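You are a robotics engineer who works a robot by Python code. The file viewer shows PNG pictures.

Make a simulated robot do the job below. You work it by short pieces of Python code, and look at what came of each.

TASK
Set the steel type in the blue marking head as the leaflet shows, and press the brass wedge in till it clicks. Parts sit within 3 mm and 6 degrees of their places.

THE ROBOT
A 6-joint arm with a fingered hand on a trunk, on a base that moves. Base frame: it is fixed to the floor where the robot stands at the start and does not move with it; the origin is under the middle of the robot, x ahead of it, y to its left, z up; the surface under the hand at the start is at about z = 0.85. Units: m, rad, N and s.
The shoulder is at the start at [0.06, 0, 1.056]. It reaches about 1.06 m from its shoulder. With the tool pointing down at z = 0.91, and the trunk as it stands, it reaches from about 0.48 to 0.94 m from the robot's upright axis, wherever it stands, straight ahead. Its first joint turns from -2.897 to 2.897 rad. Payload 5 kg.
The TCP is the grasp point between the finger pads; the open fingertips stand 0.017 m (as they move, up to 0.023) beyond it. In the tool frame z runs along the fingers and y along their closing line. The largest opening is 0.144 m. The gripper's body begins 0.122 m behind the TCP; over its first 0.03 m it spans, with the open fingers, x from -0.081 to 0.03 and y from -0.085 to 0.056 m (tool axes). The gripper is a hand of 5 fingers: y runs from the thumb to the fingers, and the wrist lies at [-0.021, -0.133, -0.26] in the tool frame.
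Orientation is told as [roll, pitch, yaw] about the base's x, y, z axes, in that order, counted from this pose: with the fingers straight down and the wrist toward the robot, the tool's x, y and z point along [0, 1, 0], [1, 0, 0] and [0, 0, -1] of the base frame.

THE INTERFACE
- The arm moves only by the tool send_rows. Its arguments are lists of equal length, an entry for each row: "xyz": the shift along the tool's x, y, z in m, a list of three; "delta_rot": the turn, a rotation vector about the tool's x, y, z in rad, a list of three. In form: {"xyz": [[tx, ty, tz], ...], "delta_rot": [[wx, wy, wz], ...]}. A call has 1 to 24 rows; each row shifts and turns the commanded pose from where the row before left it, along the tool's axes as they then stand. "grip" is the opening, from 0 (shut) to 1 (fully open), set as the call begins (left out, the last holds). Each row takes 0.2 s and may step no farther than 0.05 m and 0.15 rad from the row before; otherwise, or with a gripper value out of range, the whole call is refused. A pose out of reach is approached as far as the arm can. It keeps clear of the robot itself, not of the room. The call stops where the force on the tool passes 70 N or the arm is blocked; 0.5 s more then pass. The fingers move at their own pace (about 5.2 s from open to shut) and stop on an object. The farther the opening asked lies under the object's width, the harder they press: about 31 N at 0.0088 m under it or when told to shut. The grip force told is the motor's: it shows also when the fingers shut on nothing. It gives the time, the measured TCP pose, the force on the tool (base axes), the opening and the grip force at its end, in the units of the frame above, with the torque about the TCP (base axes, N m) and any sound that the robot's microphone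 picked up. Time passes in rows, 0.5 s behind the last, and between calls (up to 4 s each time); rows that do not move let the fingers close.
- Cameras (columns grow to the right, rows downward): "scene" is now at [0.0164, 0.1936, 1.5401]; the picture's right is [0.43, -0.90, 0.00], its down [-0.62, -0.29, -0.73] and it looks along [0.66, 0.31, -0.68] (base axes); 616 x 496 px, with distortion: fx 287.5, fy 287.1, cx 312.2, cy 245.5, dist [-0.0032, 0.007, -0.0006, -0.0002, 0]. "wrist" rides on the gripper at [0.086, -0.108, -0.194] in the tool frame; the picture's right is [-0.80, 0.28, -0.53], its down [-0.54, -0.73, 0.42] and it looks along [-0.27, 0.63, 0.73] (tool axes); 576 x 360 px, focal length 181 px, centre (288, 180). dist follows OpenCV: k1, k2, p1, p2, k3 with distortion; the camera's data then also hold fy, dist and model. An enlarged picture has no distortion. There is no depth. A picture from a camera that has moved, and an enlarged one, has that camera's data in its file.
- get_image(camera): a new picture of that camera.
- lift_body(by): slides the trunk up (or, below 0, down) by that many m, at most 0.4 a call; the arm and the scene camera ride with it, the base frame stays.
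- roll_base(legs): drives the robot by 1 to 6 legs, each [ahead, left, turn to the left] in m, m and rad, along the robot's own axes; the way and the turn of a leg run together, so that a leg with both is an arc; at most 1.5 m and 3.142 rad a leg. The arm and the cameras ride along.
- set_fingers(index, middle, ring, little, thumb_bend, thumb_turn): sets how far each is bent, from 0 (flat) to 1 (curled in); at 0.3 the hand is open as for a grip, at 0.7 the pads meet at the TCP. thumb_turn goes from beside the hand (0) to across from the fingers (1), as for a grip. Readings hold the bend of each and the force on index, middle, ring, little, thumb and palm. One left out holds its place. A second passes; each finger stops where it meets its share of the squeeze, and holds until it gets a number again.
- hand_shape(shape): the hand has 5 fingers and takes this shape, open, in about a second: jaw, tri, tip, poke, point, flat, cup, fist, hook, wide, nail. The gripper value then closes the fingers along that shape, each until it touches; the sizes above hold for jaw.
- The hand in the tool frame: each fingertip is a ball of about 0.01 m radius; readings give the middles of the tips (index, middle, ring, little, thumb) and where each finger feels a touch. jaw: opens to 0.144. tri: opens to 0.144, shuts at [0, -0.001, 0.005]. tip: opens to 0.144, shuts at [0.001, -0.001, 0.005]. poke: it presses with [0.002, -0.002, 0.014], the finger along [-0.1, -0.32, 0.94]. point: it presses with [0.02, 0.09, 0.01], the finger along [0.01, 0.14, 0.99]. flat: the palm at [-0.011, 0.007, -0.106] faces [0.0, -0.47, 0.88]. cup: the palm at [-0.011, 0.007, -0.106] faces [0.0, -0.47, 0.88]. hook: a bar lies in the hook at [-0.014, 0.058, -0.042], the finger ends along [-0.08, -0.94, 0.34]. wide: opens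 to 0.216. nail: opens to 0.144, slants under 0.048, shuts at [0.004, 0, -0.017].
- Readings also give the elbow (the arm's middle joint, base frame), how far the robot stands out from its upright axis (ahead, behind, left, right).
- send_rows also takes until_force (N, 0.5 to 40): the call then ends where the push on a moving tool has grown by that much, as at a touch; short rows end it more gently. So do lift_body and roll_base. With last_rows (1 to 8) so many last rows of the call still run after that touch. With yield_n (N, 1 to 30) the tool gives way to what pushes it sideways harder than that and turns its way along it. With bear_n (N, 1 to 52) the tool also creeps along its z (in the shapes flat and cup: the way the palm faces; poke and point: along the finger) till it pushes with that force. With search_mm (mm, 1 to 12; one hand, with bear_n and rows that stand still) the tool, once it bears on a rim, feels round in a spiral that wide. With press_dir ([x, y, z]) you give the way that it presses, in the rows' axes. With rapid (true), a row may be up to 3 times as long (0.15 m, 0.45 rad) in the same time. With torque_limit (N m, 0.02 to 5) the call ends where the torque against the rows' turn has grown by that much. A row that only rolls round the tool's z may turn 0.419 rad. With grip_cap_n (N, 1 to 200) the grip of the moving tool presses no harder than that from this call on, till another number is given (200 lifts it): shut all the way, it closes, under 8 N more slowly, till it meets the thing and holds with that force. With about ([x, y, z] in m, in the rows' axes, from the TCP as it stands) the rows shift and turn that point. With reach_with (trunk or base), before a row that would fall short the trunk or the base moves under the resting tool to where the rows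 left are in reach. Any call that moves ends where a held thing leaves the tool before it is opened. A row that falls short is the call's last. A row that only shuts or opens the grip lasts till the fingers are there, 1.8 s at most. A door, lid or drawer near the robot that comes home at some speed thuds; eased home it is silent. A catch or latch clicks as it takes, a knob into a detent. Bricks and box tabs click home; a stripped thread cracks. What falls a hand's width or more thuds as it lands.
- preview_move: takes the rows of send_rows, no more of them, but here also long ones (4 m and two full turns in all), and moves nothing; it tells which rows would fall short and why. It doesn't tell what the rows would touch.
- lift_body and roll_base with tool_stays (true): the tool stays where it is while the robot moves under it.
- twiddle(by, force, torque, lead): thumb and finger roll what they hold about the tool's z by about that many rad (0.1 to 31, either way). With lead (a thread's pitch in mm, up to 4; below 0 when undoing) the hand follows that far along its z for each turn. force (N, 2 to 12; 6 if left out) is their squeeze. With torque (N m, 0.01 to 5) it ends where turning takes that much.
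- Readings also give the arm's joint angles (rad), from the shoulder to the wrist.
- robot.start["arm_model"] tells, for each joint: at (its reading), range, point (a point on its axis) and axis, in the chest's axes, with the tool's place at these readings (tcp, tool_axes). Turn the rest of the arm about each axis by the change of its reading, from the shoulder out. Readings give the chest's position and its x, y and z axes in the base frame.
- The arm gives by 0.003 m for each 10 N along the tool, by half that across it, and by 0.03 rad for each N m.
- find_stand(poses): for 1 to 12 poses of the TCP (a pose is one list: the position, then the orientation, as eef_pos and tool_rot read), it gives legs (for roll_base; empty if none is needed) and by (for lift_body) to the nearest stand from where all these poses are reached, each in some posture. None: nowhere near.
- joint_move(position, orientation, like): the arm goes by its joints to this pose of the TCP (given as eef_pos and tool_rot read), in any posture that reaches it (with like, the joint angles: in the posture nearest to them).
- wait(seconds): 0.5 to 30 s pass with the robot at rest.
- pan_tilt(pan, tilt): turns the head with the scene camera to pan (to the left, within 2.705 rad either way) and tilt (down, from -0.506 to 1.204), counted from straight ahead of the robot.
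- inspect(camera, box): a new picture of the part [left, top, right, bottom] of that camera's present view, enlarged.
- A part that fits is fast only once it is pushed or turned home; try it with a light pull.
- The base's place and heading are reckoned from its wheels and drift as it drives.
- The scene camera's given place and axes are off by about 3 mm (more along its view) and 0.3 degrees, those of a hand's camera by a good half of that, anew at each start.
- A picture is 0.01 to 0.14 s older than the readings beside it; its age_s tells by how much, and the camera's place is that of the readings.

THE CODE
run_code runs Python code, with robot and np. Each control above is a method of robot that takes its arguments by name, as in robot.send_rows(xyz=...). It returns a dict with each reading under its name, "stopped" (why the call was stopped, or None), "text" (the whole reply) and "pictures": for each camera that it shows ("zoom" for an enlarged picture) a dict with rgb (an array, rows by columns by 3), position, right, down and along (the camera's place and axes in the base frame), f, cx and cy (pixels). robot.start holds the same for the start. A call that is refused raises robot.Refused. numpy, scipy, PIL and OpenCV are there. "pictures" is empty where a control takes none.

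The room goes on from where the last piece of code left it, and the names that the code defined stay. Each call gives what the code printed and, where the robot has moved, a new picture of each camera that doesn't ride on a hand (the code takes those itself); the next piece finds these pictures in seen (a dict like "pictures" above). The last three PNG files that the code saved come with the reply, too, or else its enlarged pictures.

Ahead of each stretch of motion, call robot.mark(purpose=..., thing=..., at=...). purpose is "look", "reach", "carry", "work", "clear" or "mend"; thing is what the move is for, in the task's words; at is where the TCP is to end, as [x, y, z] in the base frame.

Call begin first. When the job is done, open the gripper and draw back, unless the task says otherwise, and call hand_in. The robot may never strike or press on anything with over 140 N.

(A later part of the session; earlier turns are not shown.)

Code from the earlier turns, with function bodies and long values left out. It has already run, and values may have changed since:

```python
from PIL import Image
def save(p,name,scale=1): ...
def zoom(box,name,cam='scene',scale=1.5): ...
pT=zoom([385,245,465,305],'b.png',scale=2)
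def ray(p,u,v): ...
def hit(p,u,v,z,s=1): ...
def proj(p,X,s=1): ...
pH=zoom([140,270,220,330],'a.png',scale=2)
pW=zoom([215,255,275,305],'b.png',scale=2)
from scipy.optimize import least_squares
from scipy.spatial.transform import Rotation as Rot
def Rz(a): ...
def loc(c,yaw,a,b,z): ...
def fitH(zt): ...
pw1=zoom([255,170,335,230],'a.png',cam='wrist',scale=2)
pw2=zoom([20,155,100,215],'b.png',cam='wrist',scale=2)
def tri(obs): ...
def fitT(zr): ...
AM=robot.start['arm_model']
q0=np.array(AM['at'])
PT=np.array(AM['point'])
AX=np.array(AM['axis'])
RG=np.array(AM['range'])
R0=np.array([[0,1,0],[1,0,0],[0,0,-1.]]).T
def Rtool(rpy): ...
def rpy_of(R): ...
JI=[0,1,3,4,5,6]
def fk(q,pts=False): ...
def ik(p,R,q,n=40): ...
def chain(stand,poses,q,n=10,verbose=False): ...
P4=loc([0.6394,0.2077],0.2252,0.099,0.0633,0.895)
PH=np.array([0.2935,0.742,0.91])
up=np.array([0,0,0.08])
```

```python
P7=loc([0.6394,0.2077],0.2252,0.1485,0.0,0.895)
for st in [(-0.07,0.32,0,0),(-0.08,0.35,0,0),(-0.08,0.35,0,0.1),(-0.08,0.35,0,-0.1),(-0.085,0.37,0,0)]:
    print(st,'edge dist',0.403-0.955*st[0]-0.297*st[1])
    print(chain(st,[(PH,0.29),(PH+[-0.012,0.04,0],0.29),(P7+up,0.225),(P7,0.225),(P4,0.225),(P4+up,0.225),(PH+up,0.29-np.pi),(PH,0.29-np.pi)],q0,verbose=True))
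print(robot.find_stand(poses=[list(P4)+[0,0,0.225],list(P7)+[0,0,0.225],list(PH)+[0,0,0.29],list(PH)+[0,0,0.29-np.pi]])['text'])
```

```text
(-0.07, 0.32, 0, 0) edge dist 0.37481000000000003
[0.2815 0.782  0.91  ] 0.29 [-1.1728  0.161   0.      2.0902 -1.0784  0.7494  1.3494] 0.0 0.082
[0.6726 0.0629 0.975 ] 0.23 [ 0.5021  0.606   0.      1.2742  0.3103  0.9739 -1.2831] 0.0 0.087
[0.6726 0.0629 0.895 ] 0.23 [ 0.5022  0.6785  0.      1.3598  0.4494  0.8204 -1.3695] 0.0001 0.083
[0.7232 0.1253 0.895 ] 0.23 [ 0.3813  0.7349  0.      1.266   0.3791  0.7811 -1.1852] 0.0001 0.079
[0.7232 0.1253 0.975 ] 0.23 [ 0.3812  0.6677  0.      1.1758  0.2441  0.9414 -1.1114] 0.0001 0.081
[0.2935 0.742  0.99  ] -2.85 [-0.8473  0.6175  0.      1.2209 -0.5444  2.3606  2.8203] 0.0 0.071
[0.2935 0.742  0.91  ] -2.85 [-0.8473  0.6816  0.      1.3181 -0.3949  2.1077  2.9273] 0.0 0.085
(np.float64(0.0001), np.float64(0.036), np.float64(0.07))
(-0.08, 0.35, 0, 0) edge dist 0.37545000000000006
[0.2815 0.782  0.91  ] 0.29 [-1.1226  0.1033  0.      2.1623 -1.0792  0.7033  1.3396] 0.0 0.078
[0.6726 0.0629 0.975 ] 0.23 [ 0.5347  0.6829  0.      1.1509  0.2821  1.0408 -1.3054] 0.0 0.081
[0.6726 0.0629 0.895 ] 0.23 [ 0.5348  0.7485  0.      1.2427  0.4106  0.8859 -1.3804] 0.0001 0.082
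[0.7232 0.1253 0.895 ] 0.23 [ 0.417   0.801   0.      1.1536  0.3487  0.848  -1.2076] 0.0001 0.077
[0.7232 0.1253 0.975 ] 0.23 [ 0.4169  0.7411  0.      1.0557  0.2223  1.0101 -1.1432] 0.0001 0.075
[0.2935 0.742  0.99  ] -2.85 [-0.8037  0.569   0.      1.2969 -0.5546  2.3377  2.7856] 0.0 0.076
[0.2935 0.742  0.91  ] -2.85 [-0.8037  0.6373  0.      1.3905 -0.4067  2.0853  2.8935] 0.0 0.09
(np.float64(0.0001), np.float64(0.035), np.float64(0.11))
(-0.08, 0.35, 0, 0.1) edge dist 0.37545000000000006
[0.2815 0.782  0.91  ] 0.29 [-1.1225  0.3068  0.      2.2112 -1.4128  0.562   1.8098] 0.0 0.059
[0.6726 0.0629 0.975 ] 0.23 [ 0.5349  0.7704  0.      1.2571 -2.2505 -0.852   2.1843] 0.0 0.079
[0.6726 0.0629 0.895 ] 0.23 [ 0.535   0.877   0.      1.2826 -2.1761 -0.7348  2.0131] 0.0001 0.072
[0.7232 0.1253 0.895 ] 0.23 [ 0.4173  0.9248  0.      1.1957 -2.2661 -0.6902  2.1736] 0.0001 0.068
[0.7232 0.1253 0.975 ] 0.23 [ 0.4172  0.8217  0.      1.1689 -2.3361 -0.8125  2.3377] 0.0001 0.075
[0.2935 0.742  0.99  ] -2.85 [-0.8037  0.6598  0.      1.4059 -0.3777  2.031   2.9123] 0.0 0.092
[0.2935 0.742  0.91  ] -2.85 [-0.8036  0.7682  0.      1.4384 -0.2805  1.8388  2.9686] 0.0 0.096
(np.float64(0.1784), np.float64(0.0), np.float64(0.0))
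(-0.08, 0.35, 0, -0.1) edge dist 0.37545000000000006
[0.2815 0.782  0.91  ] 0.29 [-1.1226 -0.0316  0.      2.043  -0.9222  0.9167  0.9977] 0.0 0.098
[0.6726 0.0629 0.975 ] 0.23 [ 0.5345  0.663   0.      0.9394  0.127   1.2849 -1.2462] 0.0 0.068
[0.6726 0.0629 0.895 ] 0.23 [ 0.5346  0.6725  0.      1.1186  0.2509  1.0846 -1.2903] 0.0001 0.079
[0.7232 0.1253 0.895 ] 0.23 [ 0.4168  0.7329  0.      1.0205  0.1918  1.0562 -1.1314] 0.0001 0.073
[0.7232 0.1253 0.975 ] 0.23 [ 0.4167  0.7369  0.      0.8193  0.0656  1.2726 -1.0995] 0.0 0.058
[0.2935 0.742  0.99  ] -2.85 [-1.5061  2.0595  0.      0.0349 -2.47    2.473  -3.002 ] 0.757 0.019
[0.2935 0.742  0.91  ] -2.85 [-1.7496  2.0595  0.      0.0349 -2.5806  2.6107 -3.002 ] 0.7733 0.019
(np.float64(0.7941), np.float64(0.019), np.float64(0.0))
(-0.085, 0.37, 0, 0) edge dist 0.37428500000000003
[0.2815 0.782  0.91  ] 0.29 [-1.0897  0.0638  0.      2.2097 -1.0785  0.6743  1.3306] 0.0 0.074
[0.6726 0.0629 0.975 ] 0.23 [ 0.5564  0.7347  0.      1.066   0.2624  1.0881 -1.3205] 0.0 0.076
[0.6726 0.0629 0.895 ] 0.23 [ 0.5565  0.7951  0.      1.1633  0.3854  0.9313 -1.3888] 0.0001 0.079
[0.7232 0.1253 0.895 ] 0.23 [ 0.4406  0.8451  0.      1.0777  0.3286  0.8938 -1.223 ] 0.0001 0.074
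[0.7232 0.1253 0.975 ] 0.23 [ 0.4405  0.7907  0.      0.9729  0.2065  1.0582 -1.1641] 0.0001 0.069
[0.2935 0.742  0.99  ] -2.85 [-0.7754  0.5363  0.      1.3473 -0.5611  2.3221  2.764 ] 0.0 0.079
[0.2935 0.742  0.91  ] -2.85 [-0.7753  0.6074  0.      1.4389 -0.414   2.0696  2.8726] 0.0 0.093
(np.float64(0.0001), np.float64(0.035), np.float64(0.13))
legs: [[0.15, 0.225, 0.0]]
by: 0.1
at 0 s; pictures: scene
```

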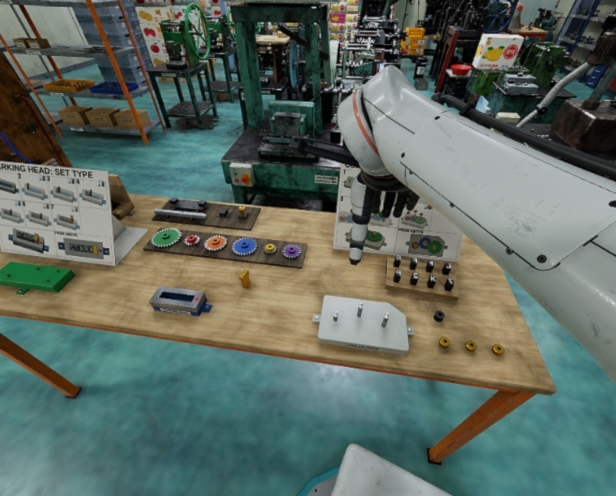

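```python
robot.mark(purpose='reach',thing='steel type 2',at=[0.383,0.626,1.174])
r=robot.roll_base(legs=[[-0.08,0.35,0]]); print(r['text'])
r2=robot.get_image(camera='wrist'); pw3=r2['pictures']['wrist']; save(pw3,'a.png',2)
```

```text
time: 2.4
eef_pos: [0.3848, 0.6188, 1.1754]
tool_rot: [-0.003, 0.0, -0.001]
force: [0.8, -0.4, 0.8]
ft_torque: [0.05, -0.02, -0.02]
grip_width: 0.1437
finger_force: 0.0
shape: jaw
bend: [0.3, 0.3, 0.3, 0.3, 0.3, 0.97]
finger forces: [0.1, 0.0, 0.0, 0.1, 0.0, 0.0]
fingertips: [[0.0091, 0.0802, 0.0055], [-0.0159, 0.0818, 0.0056], [-0.0399, 0.0831, -0.0003], [-0.0618, 0.0807, -0.0267], [0.0001, -0.0827, 0.003]]
joint angles: [-0.756, -0.229, 0.0, 1.829, -0.843, 1.286, 0.524]
elbow: [-0.0497, 0.3148, 1.4098]
trunk travel left (down, up): [-0.465, 0.125]
robot x, y, heading: [-0.0814, 0.3426, 0.002]
stands out: [0.57, 0.319, 0.38, 0.319]
chest position: [-0.0773, 0.3428, 1.0541]
chest axes: [[1.0, 0.0001, -0.0003], [-0.0001, 1.0, -0.0006], [0.0003, 0.0006, 1.0]]
head pan, tilt: [0.445, 0.75]
at 2 s; pictures: scene, a.png
```

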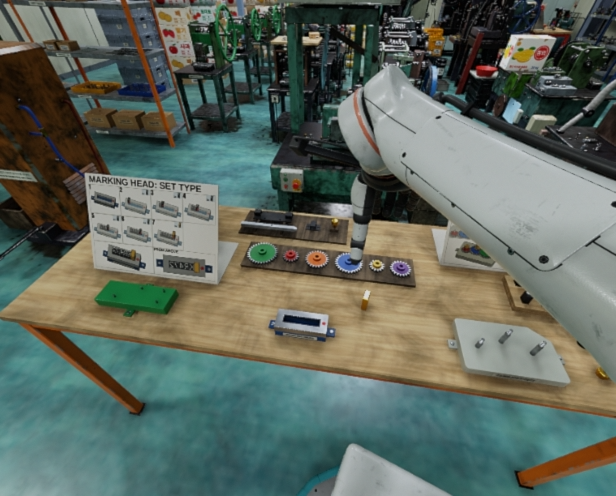

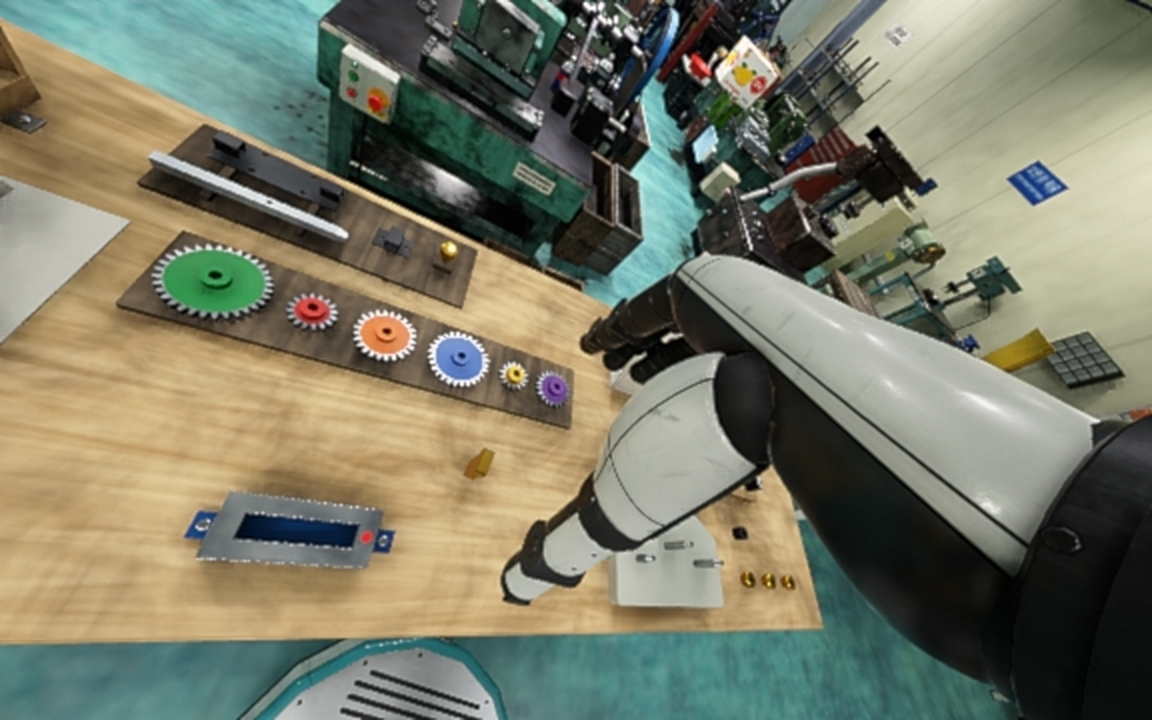

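```python
pL3=zoom([80,168,225,288],'a.png',scale=2)
pH2=zoom([262,295,342,355],'b.png',scale=2)
pwH=zoom([90,230,200,298],'c.png',cam='wrist',scale=2)
for p in (pH2,pwH): print({k:v for k,v in p.items() if k!='rgb'})
```

```text
{'position': array([-0.062 ,  0.5353,  1.5401]), 'right': array([ 0.431 , -0.9024,  0.0004]), 'down': array([-0.6159, -0.2944, -0.7307]), 'along': array([ 0.6595,  0.3147, -0.6826]), 'f': 2211.3, 'cx': 386.3, 'cy': -362.7, 'age_s': 0.029}
{'position': array([0.275 , 0.7029, 1.3707]), 'right': array([ 0.285 , -0.7959,  0.5342]), 'down': array([-0.7252, -0.5434, -0.4228]), 'along': array([ 0.6269, -0.2669, -0.732 ]), 'f': 947.3, 'cx': 1036.8, 'cy': -259.9, 'age_s': 0.032}
at 2 s; pictures: a.png, b.png, c.png
```

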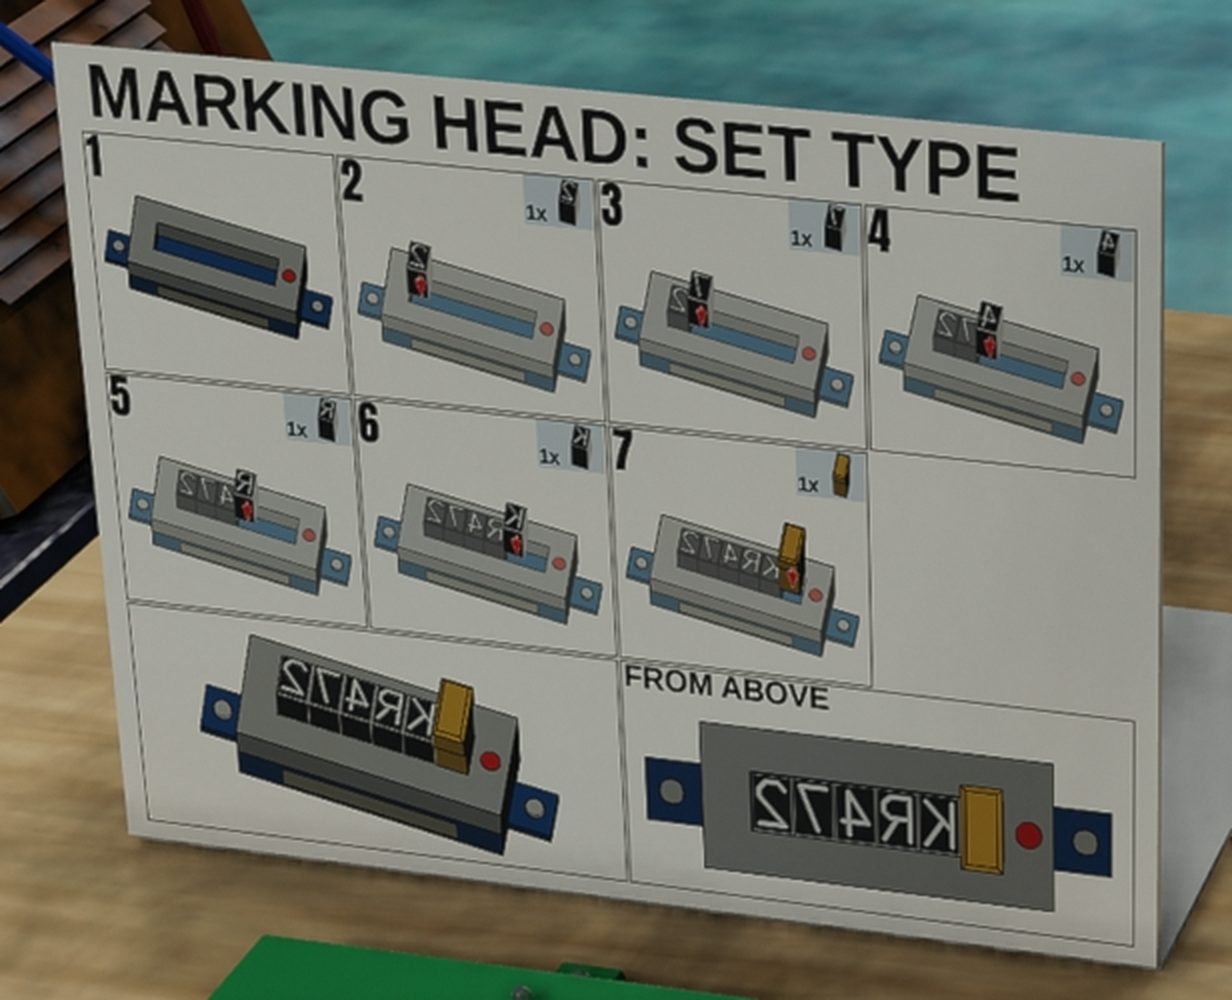

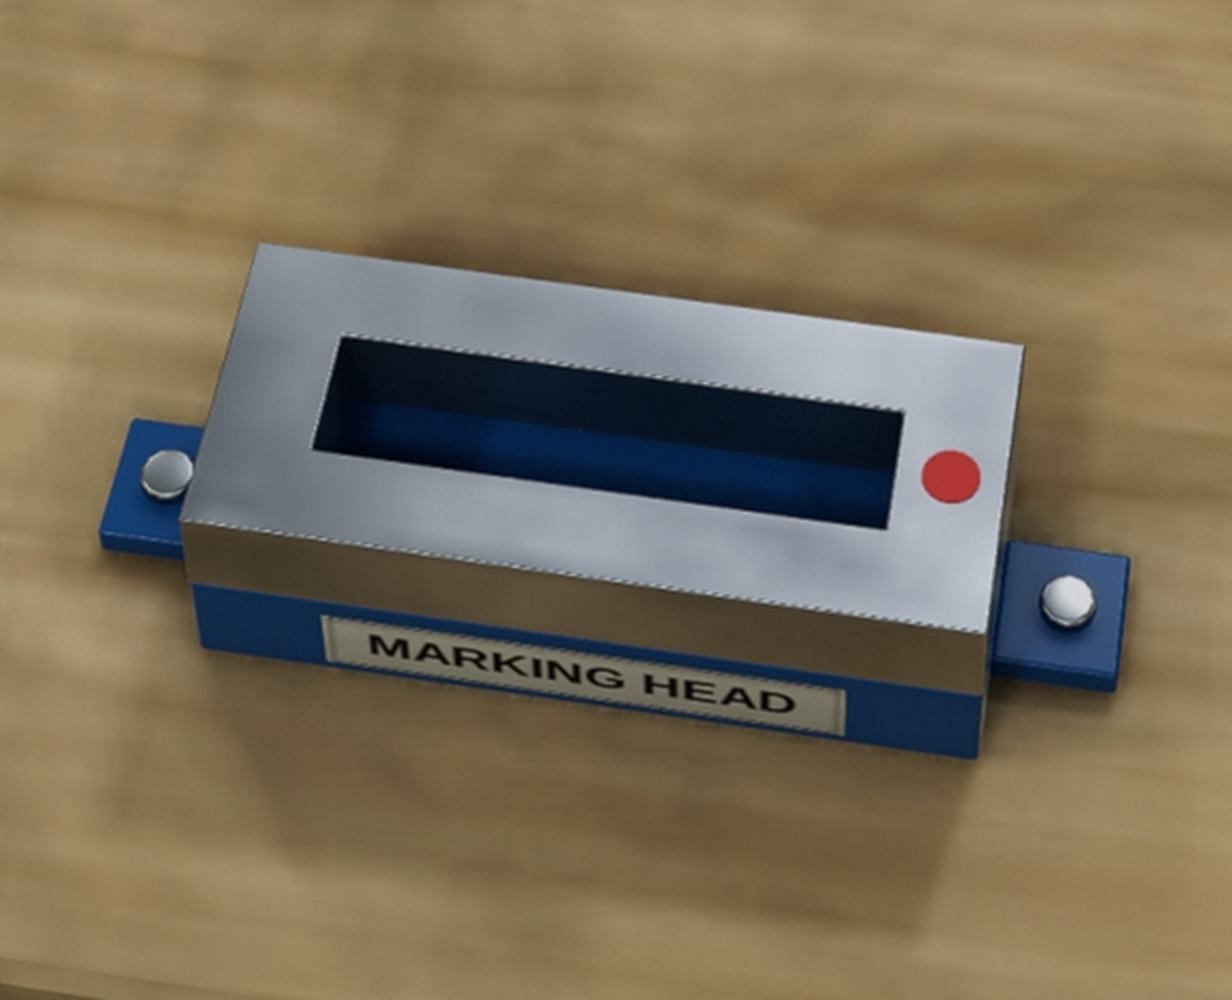

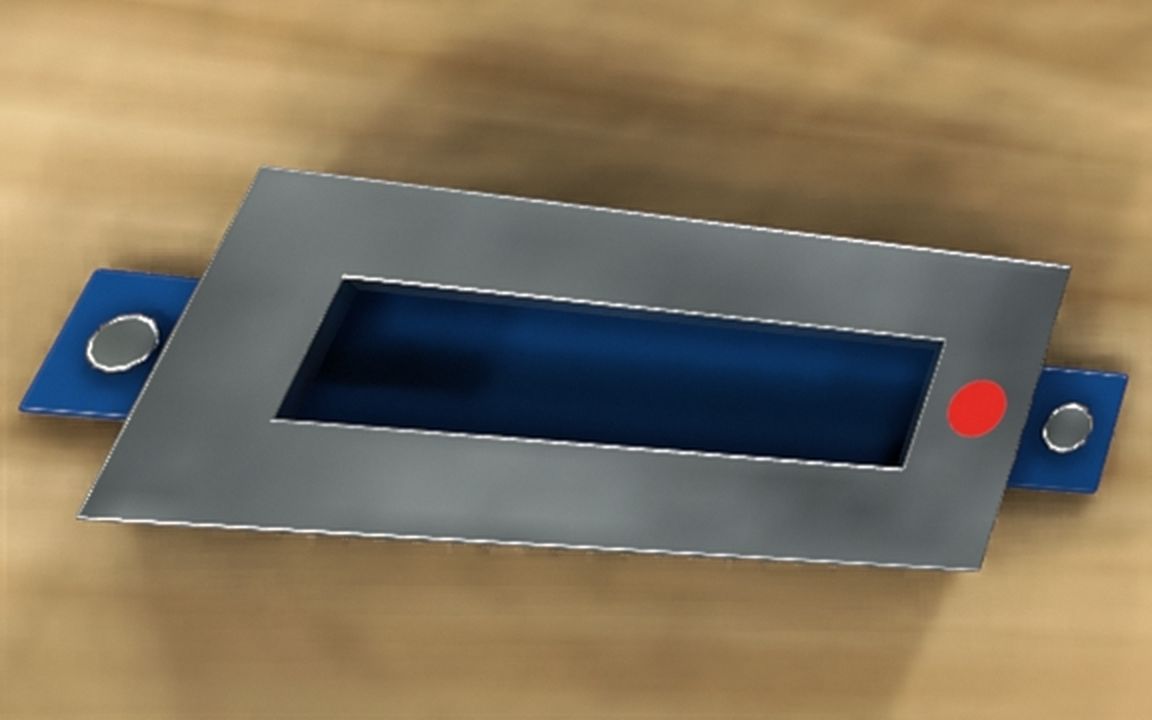

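```python
pW2=zoom([336,275,396,325],'a.png',scale=2)
pwW=zoom([200,200,280,260],'b.png',cam='wrist',scale=2)
for n,a,b in [('fl',(180,519),(77,518)),('fr',(984,633),(981,570)),('br',(1025,346),(1071,266)),('bl',(259,243),(260,167)),('sfl',(312,450),(273,420)),('sfr',(888,530),(904,469)),('sbr',(905,410),(946,339)),('sbl',(341,334),(343,276))]:
    print(n,tri([(pH2,a,2),(pwH,b,2)]))
```

```text
fl (array([0.252 , 0.7913, 0.8905]), [0.0022, 0.0022])
fr (array([0.2901, 0.6614, 0.8935]), [0.0037, 0.0037])
br (array([0.3438, 0.6774, 0.8913]), [0.0035, 0.0035])
bl (array([0.3058, 0.808 , 0.8883]), [0.0021, 0.0021])
sfl (array([0.2729, 0.778 , 0.8904]), [0.0023, 0.0023])
sfr (array([0.3005, 0.6837, 0.8926]), [0.0032, 0.0032])
sbr (array([0.323 , 0.6907, 0.8918]), [0.0033, 0.0033])
sbl (array([0.2954, 0.7852, 0.8893]), [0.0025, 0.0025])
at 2 s; pictures: a.png, b.png
```

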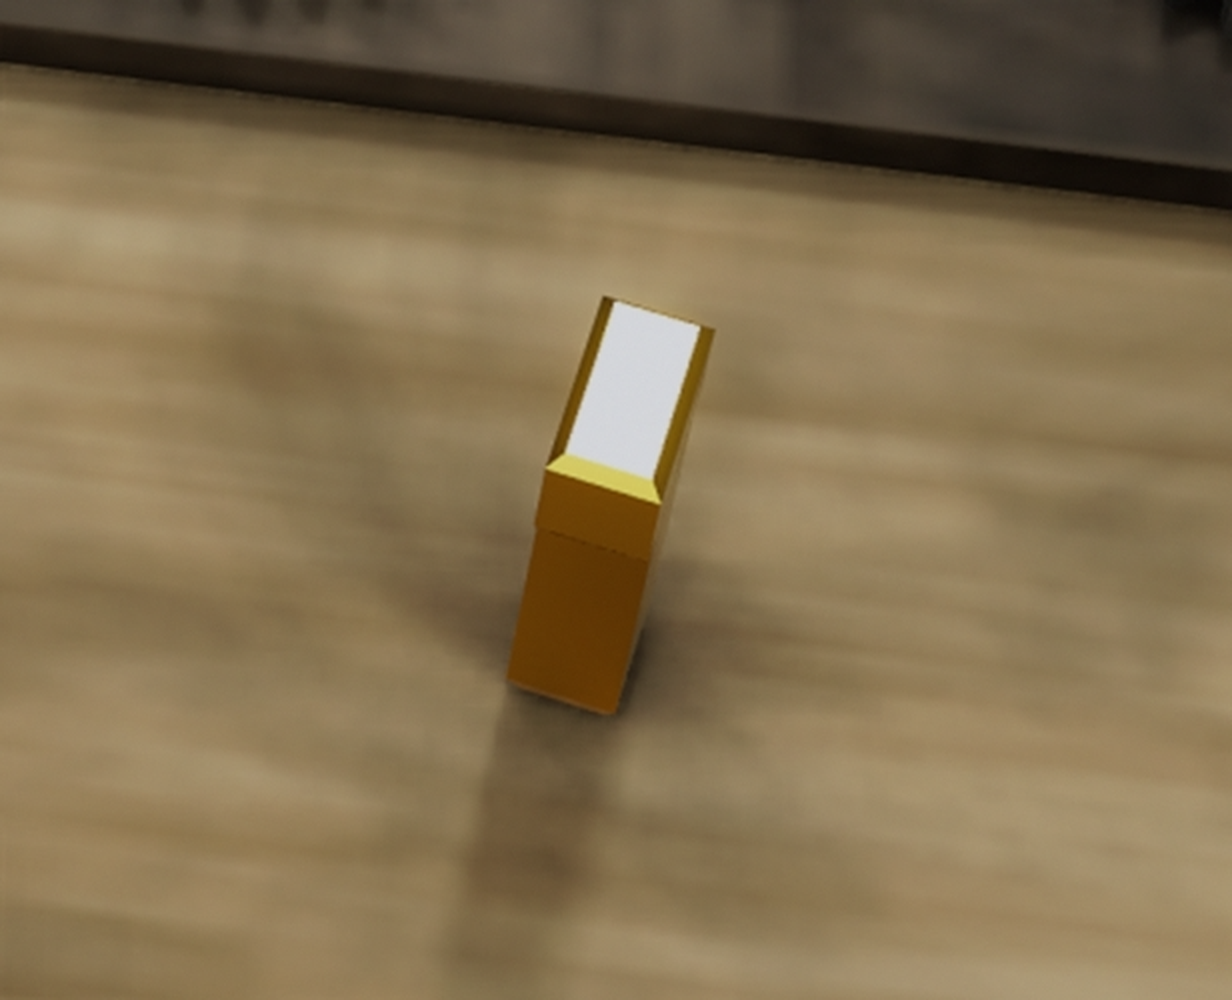

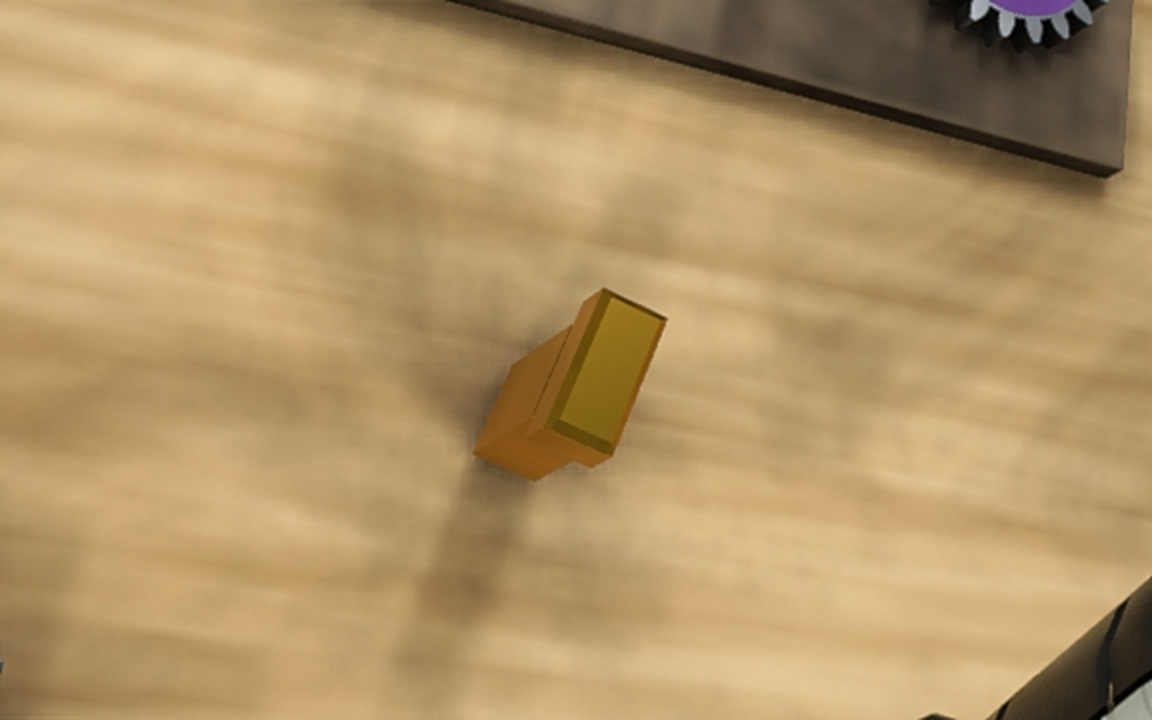

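```python
PAR=dict(zt=(0.85,0.01),hx=(0.295,1),hy=(0.738,1),hyaw=(0.29,1),hL=(0.134,1),hW=(0.055,1),hH=(0.041,1),sL=(0.097,1),sW=(0.0227,1),
 rx=(0.639,1),ry=(0.205,1),ryaw=(0.225,1),pa=(0.0495,1),pb=(0.0633,1),wa=(0.016,1),wb=(0.022,1),tH=(0.05,1),rH=(0.02,1),rL=(0.207,1),rW=(0.118,1),
 wx=(0.437,1),wy=(0.615,1),wyaw=(0.08,1),wA=(0.0165,1),wB=(0.033,1),wH=(0.055,1),wf=(0.002,0.002),wbb=(0.022,1),
 ox=(0,0.006),oy=(0,0.008),oyaw=(0,0.005),fw=(0,0.004),fs=(0,0.004))
for i in range(3):
    PAR['wp%d'%i]=(0,0.002 if i<2 else 0.003);PAR['wr%d'%i]=(0,0.003);PAR['sp%d'%i]=(0,0.003 if i<2 else 0.006);PAR['sr%d'%i]=(0,0.005)
VIEWS={}
def addview(name,sp=0.0007,sr=0.0015):
    for i in range(3): PAR[name+'p%d'%i]=(0,sp); PAR[name+'r%d'%i]=(0,sr)
IDX=dict(P=(0,0),T2=(1,0),K=(2,0),T7=(3,0),R=(0,1),F=(1,1),T4=(2,1),L=(3,1))
SG=dict(fl=(-1,-1),fr=(1,-1),br=(1,1),bl=(-1,1),c=(0,0))
def point(P,o,c):
    sa,sb=SG[c]; zt=P['zt']
    H=((P['hx'],P['hy']),P['hyaw']); Rk=((P['rx'],P['ry']),P['ryaw']); W=((P['wx'],P['wy']),P['wyaw'])
    if o=='head': return loc(*H,sa*P['hL']/2,sb*P['hW']/2,zt+P['hH'])
    if o=='headfoot': return loc(*H,sa*P['hL']/2,sb*P['hW']/2,zt)
    if o=='slot': return loc(*H,sa*P['sL']/2,sb*P['sW']/2,zt+P['hH'])
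    if o=='rack': return loc(*Rk,1.5*P['pa']+sa*P['rL']/2,0.5*P['pb']+sb*P['rW']/2,zt+P['rH'])
    if o=='rackfoot': return loc(*Rk,1.5*P['pa']+sa*P['rL']/2,0.5*P['pb']+sb*P['rW']/2,zt)
    if o=='wedge': return loc(*W,sa*P['wA']/2,sb*P['wB']/2,zt+P['wH'])
    if o=='wfoot': return loc(*W,sa*P['wA']/2,sb*P['wbb']/2,zt+P['wf'])
    if o.startswith('hole'):
        i,j=IDX[o[4:]]; return loc(*Rk,i*P['pa']+sa*(P['wa']/2+0.0008),j*P['pb']+sb*(P['wb']/2+0.0008),zt+P['rH'])
    i,j=IDX[o]; return loc(*Rk,i*P['pa']+sa*P['wa']/2,j*P['pb']+sb*P['wb']/2,zt+P['tH'])
def corr(P,p,cam,view=None,stand=1):
    C=np.array([p['right'],p['down'],p['along']]).T; U,_,V=np.linalg.svd(C); C=U@V
    o=np.array(p['position'])+C@np.array([P[cam+'p%d'%i] for i in range(3)]); C=C@Rot.from_rotvec([P[cam+'r%d'%i] for i in range(3)]).as_matrix()
    if view:
        o=o+np.array([P[view+'p%d'%i] for i in range(3)]); C=Rot.from_rotvec([P[view+'r%d'%i] for i in range(3)]).as_matrix()@C
    if stand==0:
        Ro=Rz(P['oyaw']); o=Ro@o+[P['ox'],P['oy'],0]; C=Ro@C
    return dict(position=o,right=C[:,0],down=C[:,1],along=C[:,2],f=p['f']*(1+P['f'+cam]),cx=p['cx'],cy=p['cy'],rgb=p['rgb'])
OBS=[]
def obs(p,cam,view,stand,d):
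    if view and view+'p0' not in PAR: addview(view)
    OBS.append((p,cam,view,stand,[(k.split('.')[0],k.split('.')[1],v) for k,v in d.items()]))
obs(pH,'s','s0',0,{'head.fl':(136,522),'head.fr':(852,622),'head.br':(982,372),'head.bl':(303,282),'headfoot.fl':(225,657),'headfoot.fr':(912,751),'headfoot.br':(1038,508),'slot.fl':(283,462),'slot.fr':(794,532),'slot.br':(849,429),'slot.bl':(352,363)})
obs(pH2,'s','s1',1,{'head.fl':(180,519),'head.fr':(984,633),'head.br':(1025,346),'head.bl':(259,243),'headfoot.fl':(202,648),'headfoot.fr':(978,759),'slot.fl':(312,450),'slot.fr':(888,530),'slot.br':(905,410),'slot.bl':(341,334)})
obs(pwH,'w','v1',1,{'head.fl':(77,518),'head.fr':(981,570),'head.br':(1071,266),'head.bl':(260,167),'slot.fl':(273,420),'slot.fr':(904,469),'slot.br':(946,339),'slot.bl':(343,276)})
obs(pW,'s','s0',0,{'wedge.fl':(484,435),'wedge.fr':(578,463),'wedge.br':(694,313),'wedge.bl':(601,283),'wfoot.fr':(655,685),'wfoot.br':(730,575),'wfoot.fl':(564,652)})
obs(pw2,'w','v0',0,{'wedge.fl':(299,359),'wedge.fr':(439,412),'wedge.br':(654,248),'wedge.bl':(527,194),'wfoot.fr':(617,519),'wfoot.br':(744,413)})
obs(pW2,'s','s1',1,{'wedge.fl':(545,469),'wedge.fr':(661,503),'wedge.br':(716,328),'wedge.bl':(603,295),'wfoot.fl':(507,679),'wfoot.fr':(617,712)})
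obs(pwW,'w','v1',1,{'wedge.fl':(547,428),'wedge.fr':(613,457),'wedge.br':(667,318),'wedge.bl':(603,287),'wfoot.fl':(473,454),'wfoot.fr':(535,481),'wfoot.bl':(511,366)})
obs(pT,'s','s0',0,{'rack.bl':(33,226),'rack.fl':(14,650),'rack.fr':(1142,840),'rack.br':(1058,384),'rackfoot.fr':(1108,905),'R.bl':(166,197),'R.fr':(241,287),'F.bl':(415,236),'F.fr':(497,323),'T4.bl':(666,275),'T4.br':(747,287),'T4.fr':(756,364),'L.bl':(923,314),'L.fr':(1019,405),'P.bl':(163,422),'P.br':(244,434),'T2.bl':(424,464),'T2.br':(508,477),'K.bl':(689,507),'K.fr':(786,606),'T7.bl':(960,551),'T7.fr':(1063,651),'holeP.fl':(125,606),'holeT7.fr':(1019,754)})
obs(pw1,'w','v0',0,{'rack.bl':(258,127),'rack.fl':(182,512),'rackfoot.fl':(150,533),'P.bl':(334,367),'T2.bl':(495,427),'K.bl':(645,482),'R.bl':(367,162),'T4.bl':(659,284),'F.bl':(517,224),'holeP.fl':(264,479),'holeT2.fl':(425,534)})
def solve(verbose=True,P0=None):
    keys=list(PAR); m=np.array([PAR[k][0] for k in keys],float); sd=np.array([PAR[k][1] for k in keys],float)
    x0=np.array([P0.get(k,PAR[k][0]) for k in keys]) if P0 else m
    def parts(P): return [(proj(corr(P,p,cam,view,st),[point(P,o,c) for o,c,_ in L],2)-[u for _,_,u in L]) for p,cam,view,st,L in OBS]
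    def res(x):
        P=dict(zip(keys,x)); return np.r_[np.concatenate([e.ravel() for e in parts(P)])/1.3,(x-m)/sd]
    s=least_squares(res,x0,x_scale=0.001); P=dict(zip(keys,s.x)); sg=dict(zip(keys,np.sqrt(np.diag(np.linalg.inv(s.jac.T@s.jac)))))
    if verbose:
        print('cost',round(s.cost,1),[round(float(np.abs(e).max()),1) for e in parts(P)])
        print(', '.join('%s %.4f(%.1f)'%(k,P[k],sg[k]*1000) for k in keys[:45]))
    return P
P=solve()
```

```text
cost 52.4 [2.4, 2.1, 1.5, 2.5, 1.1, 1.5, 2.2, 3.4, 1.1]
zt 0.8585(5.7), hx 0.2974(2.5), hy 0.7309(2.1), hyaw 0.2895(2.8), hL 0.1335(1.4), hW 0.0546(0.6), hH 0.0409(0.5), sL 0.0968(1.0), sW 0.0228(0.3), rx 0.6390(5.1), ry 0.1980(5.6), ryaw 0.2232(3.1), pa 0.0493(0.5), pb 0.0630(0.7), wa 0.0156(0.2), wb 0.0215(0.3), tH 0.0493(0.6), rH 0.0198(0.4), rL 0.2067(2.2), rW 0.1179(1.3), wx 0.4347(3.2), wy 0.6019(2.2), wyaw 0.0678(3.8), wA 0.0157(0.2), wB 0.0315(0.4), wH 0.0586(0.7), wf 0.0035(0.4), wbb 0.0218(0.3), ox 0.0028(1.9), oy -0.0030(3.8), oyaw 0.0008(1.8), fw 0.0021(2.1), fs -0.0015(2.8), wp0 -0.0018(1.8), wr0 -0.0016(2.1), sp0 0.0029(2.1), sr0 0.0013(2.0), wp1 0.0009(1.8), wr1 -0.0001(1.9), sp1 -0.0028(2.1), sr1 0.0040(2.3), wp2 0.0005(2.5), wr2 -0.0010(2.2), sp2 -0.0039(4.6), sr2 0.0007(2.1)
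at 2 s; pictures: none, as the robot has not moved
```

```python
from scipy.spatial.transform import Slerp
from scipy.interpolate import PchipInterpolator
ST={'r':r}
def pose(): return np.array(ST['r']['eef_pos'],float),Rtool(ST['r']['tool_rot'])
def brief(r):
    ks=['time','stopped','eef_pos','tool_rot','force','ft_torque','grip_width','finger_force','finger forces','joint angles']
    known=set(robot.start.keys())
    print('; '.join('%s %s'%(k,r.get(k)) for k in ks+[k for k in r if k not in known]))
def rows_from(path,start=None):
    p,R=start if start else pose(); xyz=[];dr=[]
    for pn,Rn in path:
        xyz.append((R.T@(pn-p)).tolist()); dr.append(Rot.from_matrix(R.T@Rn).as_rotvec().tolist()); p,R=pn,Rn
    return xyz,dr
def bez(ctrl,rpy0,rpy1,step=0.04,rstep=0.13,ease=True,nmin=1):
    ctrl=np.array(ctrl,float); t=np.linspace(0,1,400); from math import comb
    n=len(ctrl)-1; C=sum(np.outer(comb(n,i)*t**i*(1-t)**(n-i),ctrl[i]) for i in range(n+1))
    s=np.r_[0,np.cumsum(np.linalg.norm(np.diff(C,axis=0),axis=1))]; L=s[-1]; rpy0=np.array(rpy0,float); rpy1=np.array(rpy1,float); A=np.linalg.norm(rpy1-rpy0)
    N=nmin
    while True:
        w=np.ones(N)
        if ease and N>=5: w[[0,-1]]=0.4; w[[1,-2]]=0.8
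        f=np.cumsum(w)/w.sum()
        if L*w.max()/w.sum()<=step and A*w.max()/w.sum()<=rstep: break
        N+=1
    return [(np.array([np.interp(k*L,s,C[:,i]) for i in range(3)]),Rtool(rpy0+(rpy1-rpy0)*k)) for k in f]
def check(path):
    r=ST['r']; q=np.array(r['joint angles'],float); c=np.array(r['chest position']); Rb=np.array(r['chest axes']).T; out=[]
    for p,R in path:
        qn,e,sv=ik(Rb.T@(p-c),Rb.T@R,q); out.append((e,sv,np.abs(qn-q).max(),np.min(np.minimum(qn-RG[:,0],RG[:,1]-qn)[JI]))); q=qn
    out=np.array(out); print('rows',len(path),'err %.4f minsv %.3f maxdq %.2f margin %.2f'%(out[:,0].max(),out[:,1].min(),out[:,2].max(),out[:,3].min()),'end',q)
def run(path,**kw):
    xyz,dr=rows_from(path)
    for i in range(0,len(xyz),24):
        r=robot.send_rows(xyz=xyz[i:i+24],delta_rot=dr[i:i+24],**kw); ST['r']=r
        if r['stopped']: break
    brief(r); return r
T2=point(P,'T2','c'); print(T2)
hov=T2+[0,0,0.06]
robot.mark(purpose='reach',thing='steel type 2',at=hov.tolist())
r=robot.hand_shape(shape='tip'); ST['r']=r; print(r['text'])
p,R=pose()
path=bez([p,(p+hov)/2+[0.02,0,0.05],hov+[-0.01,0.01,0.08],hov],r['tool_rot'],[0,0,P['ryaw']],step=0.045)
check(path); xyz,dr=rows_from(path); print(robot.preview_move(xyz=xyz,delta_rot=dr)['text'])
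```

```text
[0.6499 0.15   0.9078]
time: 3.3
eef_pos: [0.3839, 0.6193, 1.1749]
tool_rot: [-0.003, 0.0, -0.001]
force: [0.6, 0.9, 0.9]
ft_torque: [-0.01, 0.01, 0.01]
grip_width: 0.1362
finger_force: 0.0
shape: tip
bend: [0.31, 0.9, 0.92, 0.93, 0.31, 0.97]
finger forces: [0.0, 0.0, 0.0, 0.0, 0.0, 0.0]
fingertips: [[-0.0009, 0.0811, 0.0035], [-0.0133, -0.0054, -0.0609], [-0.0359, -0.0106, -0.0713], [-0.051, -0.0143, -0.0801], [0.0001, -0.0827, 0.003]]
joint angles: [-0.757, -0.227, 0.0, 1.827, -0.845, 1.288, 0.527]
elbow: [-0.049, 0.3153, 1.4074]
trunk travel left (down, up): [-0.465, 0.125]
robot x, y, heading: [-0.0814, 0.3427, 0.002]
stands out: [0.556, 0.319, 0.382, 0.319]
chest position: [-0.0774, 0.3432, 1.0541]
chest axes: [[1.0, 0.0, -0.0002], [0.0, 1.0, -0.001], [0.0002, 0.001, 1.0]]
head pan, tilt: [0.445, 0.75]
rows 15 err 0.0000 minsv 0.089 maxdq 0.16 margin 0.66 end [ 0.4203  0.4867  0.      1.4763  0.3576  0.841  -1.2145]
every row is in reach
fingertips at the last pose, as now bent (base frame): [[0.729, 0.166, 0.964], [0.648, 0.135, 1.029], [0.647, 0.111, 1.04], [0.649, 0.096, 1.05], [0.569, 0.13, 0.965]]
at 3 s; pictures: scene
```

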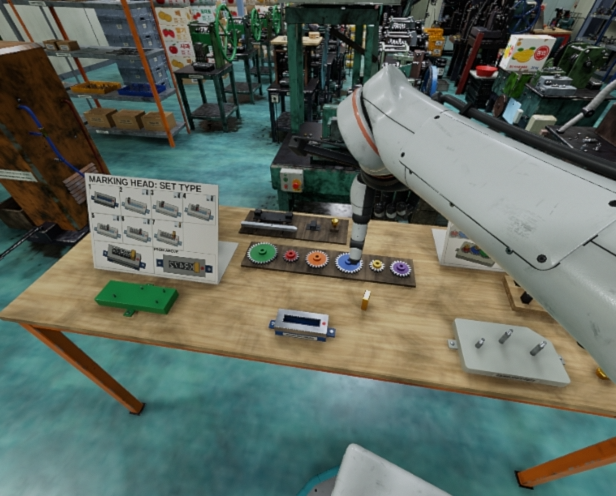

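```python
cT=corr(P,pT,'s','s0',0)
for uv in [(1120,297),(0,185)]:
    X=hit(cT,*uv,P['zt'],2); d=X[:2]-[P['rx'],P['ry']]; print(X,'b',d@[np.cos(P['ryaw']),np.sin(P['ryaw'])])
r=run(path,grip=0.28); print(r['fingertips'])
r2=robot.get_image(camera='wrist'); pw4=r2['pictures']['wrist']; save(pw4,'a.png',2); print(r2['text'])
def zoomat(X,name,w=96,cam='wrist',full=None):
    f=robot.get_image(camera=cam)['pictures'][cam]; u,v=proj(f,X); Hh,Ww=f['rgb'].shape[:2]; h=w*Hh/Ww
    l=min(max(u-w/2,0),Ww-w); t=min(max(v-h/2,0),Hh-h)
    if full: save(f,full,2)
    return zoom([int(round(l)),int(round(t)),int(round(l+w)),int(round(t+h))],name,cam=cam,scale=2)
pz4=zoomat(T2+[0.02,0.02,-0.01],'b.png',w=170)
```

```text
[0.8213 0.0315 0.8585] b 0.14098561274094382
[0.751  0.2584 0.8585] b 0.12256973447991686
time 9.4; stopped None; eef_pos [0.6498, 0.1492, 0.9678]; tool_rot [-0.001, 0.002, 0.224]; force [-0.5, -0.8, 0.5]; ft_torque [-0.01, -0.02, 0.0]; grip_width 0.04; finger_force 0.1; finger forces [0.0, 0.0, 0.0, 0.0, 0.0, 0.1]; joint angles [0.421, 0.487, 0.0, 1.477, 0.356, 0.841, -1.213]; joints allow a turn about the tool's z of [0.349, -1.222]
[[0.0006, 0.0302, 0.0056], [-0.0126, -0.005, -0.0677], [-0.0347, -0.0098, -0.0783], [-0.0508, -0.012, -0.0876], [0.0, -0.0303, 0.0042]]
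taken
at 9 s; pictures: scene, a.png, b.png
```

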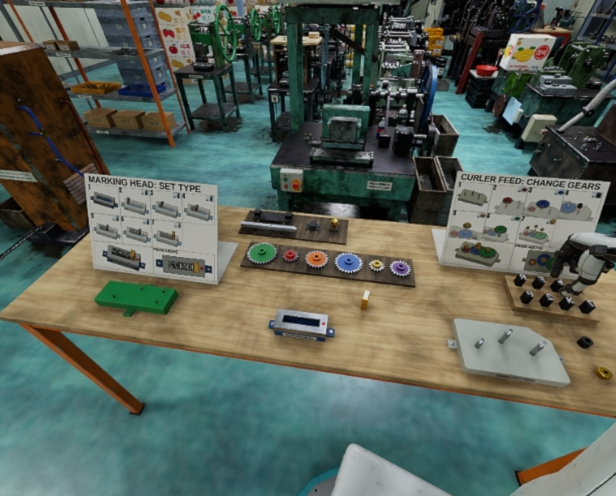

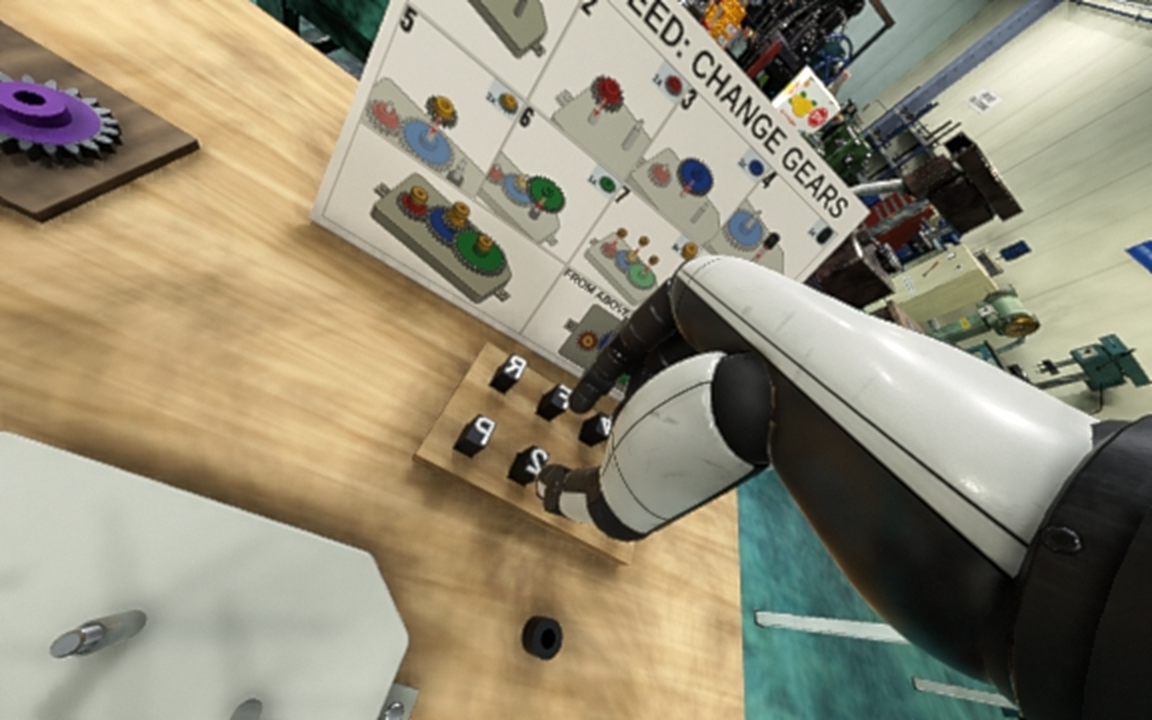

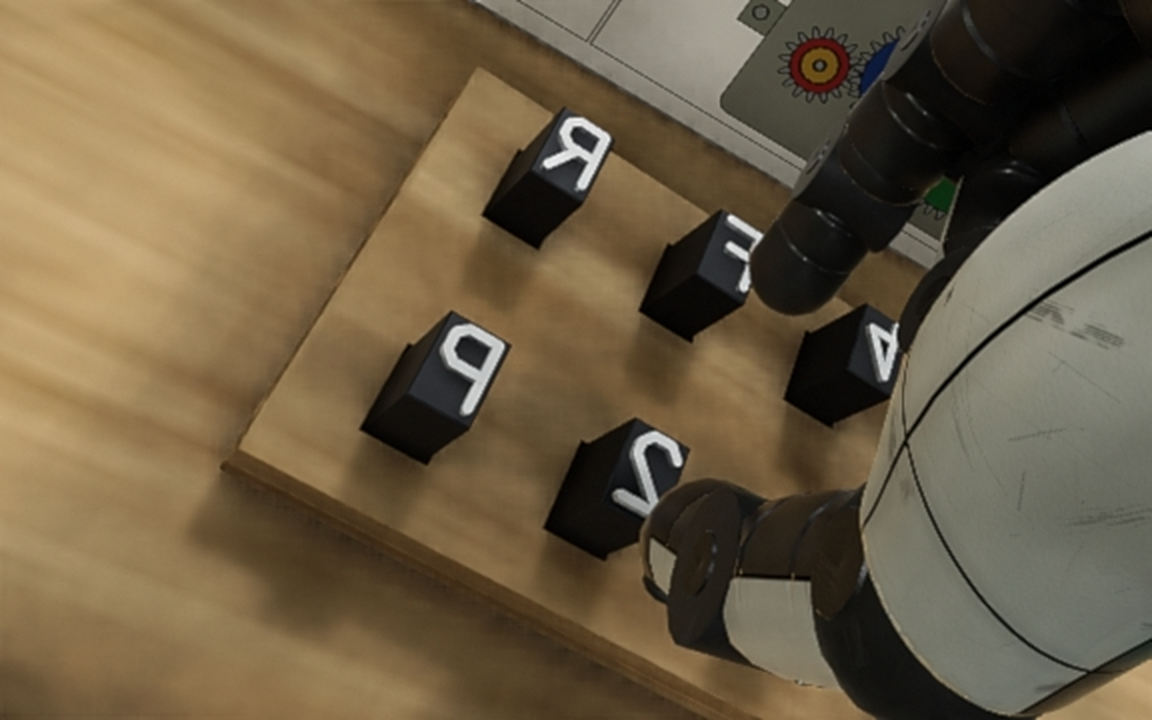

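```python
obs(pz4,'w','v2',1,{'rack.bl':(478,67),'rack.fl':(238,447),'rackfoot.fl':(220,466),'R.bl':(564,107),'R.br':(613,140),'R.fr':(583,203),'P.bl':(452,310),'P.br':(511,345),'P.fr':(469,428),'T2.bl':(636,418),'T2.br':(690,449),'F.bl':(722,208),'T4.bl':(868,304),'holeP.fl':(359,428),'holeP.fr':(426,465),'holeT2.fl':(543,527),'holeT2.fr':(605,560),'holeR.fl':(481,214),'holeR.fr':(539,250),'holeT4.fl':(783,398),'holeT4.fr':(832,428)})
P=solve(P0=P)
from PIL import ImageDraw
def overlay(c,pts,name,lines=(),balls=(),gain=1.0):
    im=Image.fromarray((255*(c['rgb']/255.)**gain).astype(np.uint8)); im=im.resize((im.width*2,im.height*2),Image.LANCZOS); d=ImageDraw.Draw(im)
    for X in pts:
        u,v=proj(c,X,2); d.ellipse([u-2,v-2,u+2,v+2],fill=(255,0,0))
    for A,B in lines:
        d.line([tuple(proj(c,A,2)),tuple(proj(c,B,2))],fill=(0,255,0))
    for X in balls:
        n=X-c['position']; n/=np.linalg.norm(n); e1=np.cross(n,[0,0,1]); e1/=np.linalg.norm(e1); e2=np.cross(n,e1)
        d.line([tuple(proj(c,X+0.01*(e1*np.cos(t)+e2*np.sin(t)),2)) for t in np.linspace(0,2*np.pi,40)],fill=(0,255,255))
    im.save(name)
def tips():
    p,R=pose(); F=np.array(ST['r']['fingertips']); return [p+R@F[0],p+R@F[4]]
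pts=[point(P,o,c) for o in IDX for c in ('fl','fr','br','bl')]
overlay(corr(P,pz4,'w'),pts,'a.png',balls=tips(),gain=0.7)
ps2=zoom([505,245,605,325],'b.png',scale=2)
overlay(corr(P,ps2,'s','s1'),pts,'c.png',balls=tips(),gain=0.7)
```

```text
cost 62.5 [2.4, 2.1, 1.5, 2.5, 1.2, 1.5, 2.2, 3.4, 1.2, 2.1]
zt 0.8530(2.4), hx 0.2990(2.3), hy 0.7310(1.9), hyaw 0.2888(1.9), hL 0.1350(0.3), hW 0.0552(0.2), hH 0.0413(0.2), sL 0.0978(0.3), sW 0.0231(0.1), rx 0.6438(2.2), ry 0.1918(1.9), ryaw 0.2222(2.0), pa 0.0499(0.1), pb 0.0638(0.2), wa 0.0158(0.1), wb 0.0217(0.1), tH 0.0499(0.4), rH 0.0201(0.4), rL 0.2091(0.5), rW 0.1191(0.4), wx 0.4377(2.2), wy 0.6005(1.8), wyaw 0.0670(3.0), wA 0.0159(0.1), wB 0.0318(0.1), wH 0.0592(0.4), wf 0.0034(0.4), wbb 0.0221(0.2), ox 0.0031(1.2), oy -0.0069(1.2), oyaw 0.0002(1.6), fw 0.0023(2.1), fs -0.0021(2.7), wp0 -0.0019(1.7), wr0 -0.0020(1.7), sp0 0.0032(2.1), sr0 0.0011(1.9), wp1 0.0000(1.7), wr1 -0.0001(1.6), sp1 -0.0024(2.0), sr1 0.0045(1.9), wp2 0.0013(2.5), wr2 -0.0008(1.9), sp2 -0.0071(3.3), sr2 0.0009(1.6)
at 9 s; pictures: a.png, b.png, c.png
```

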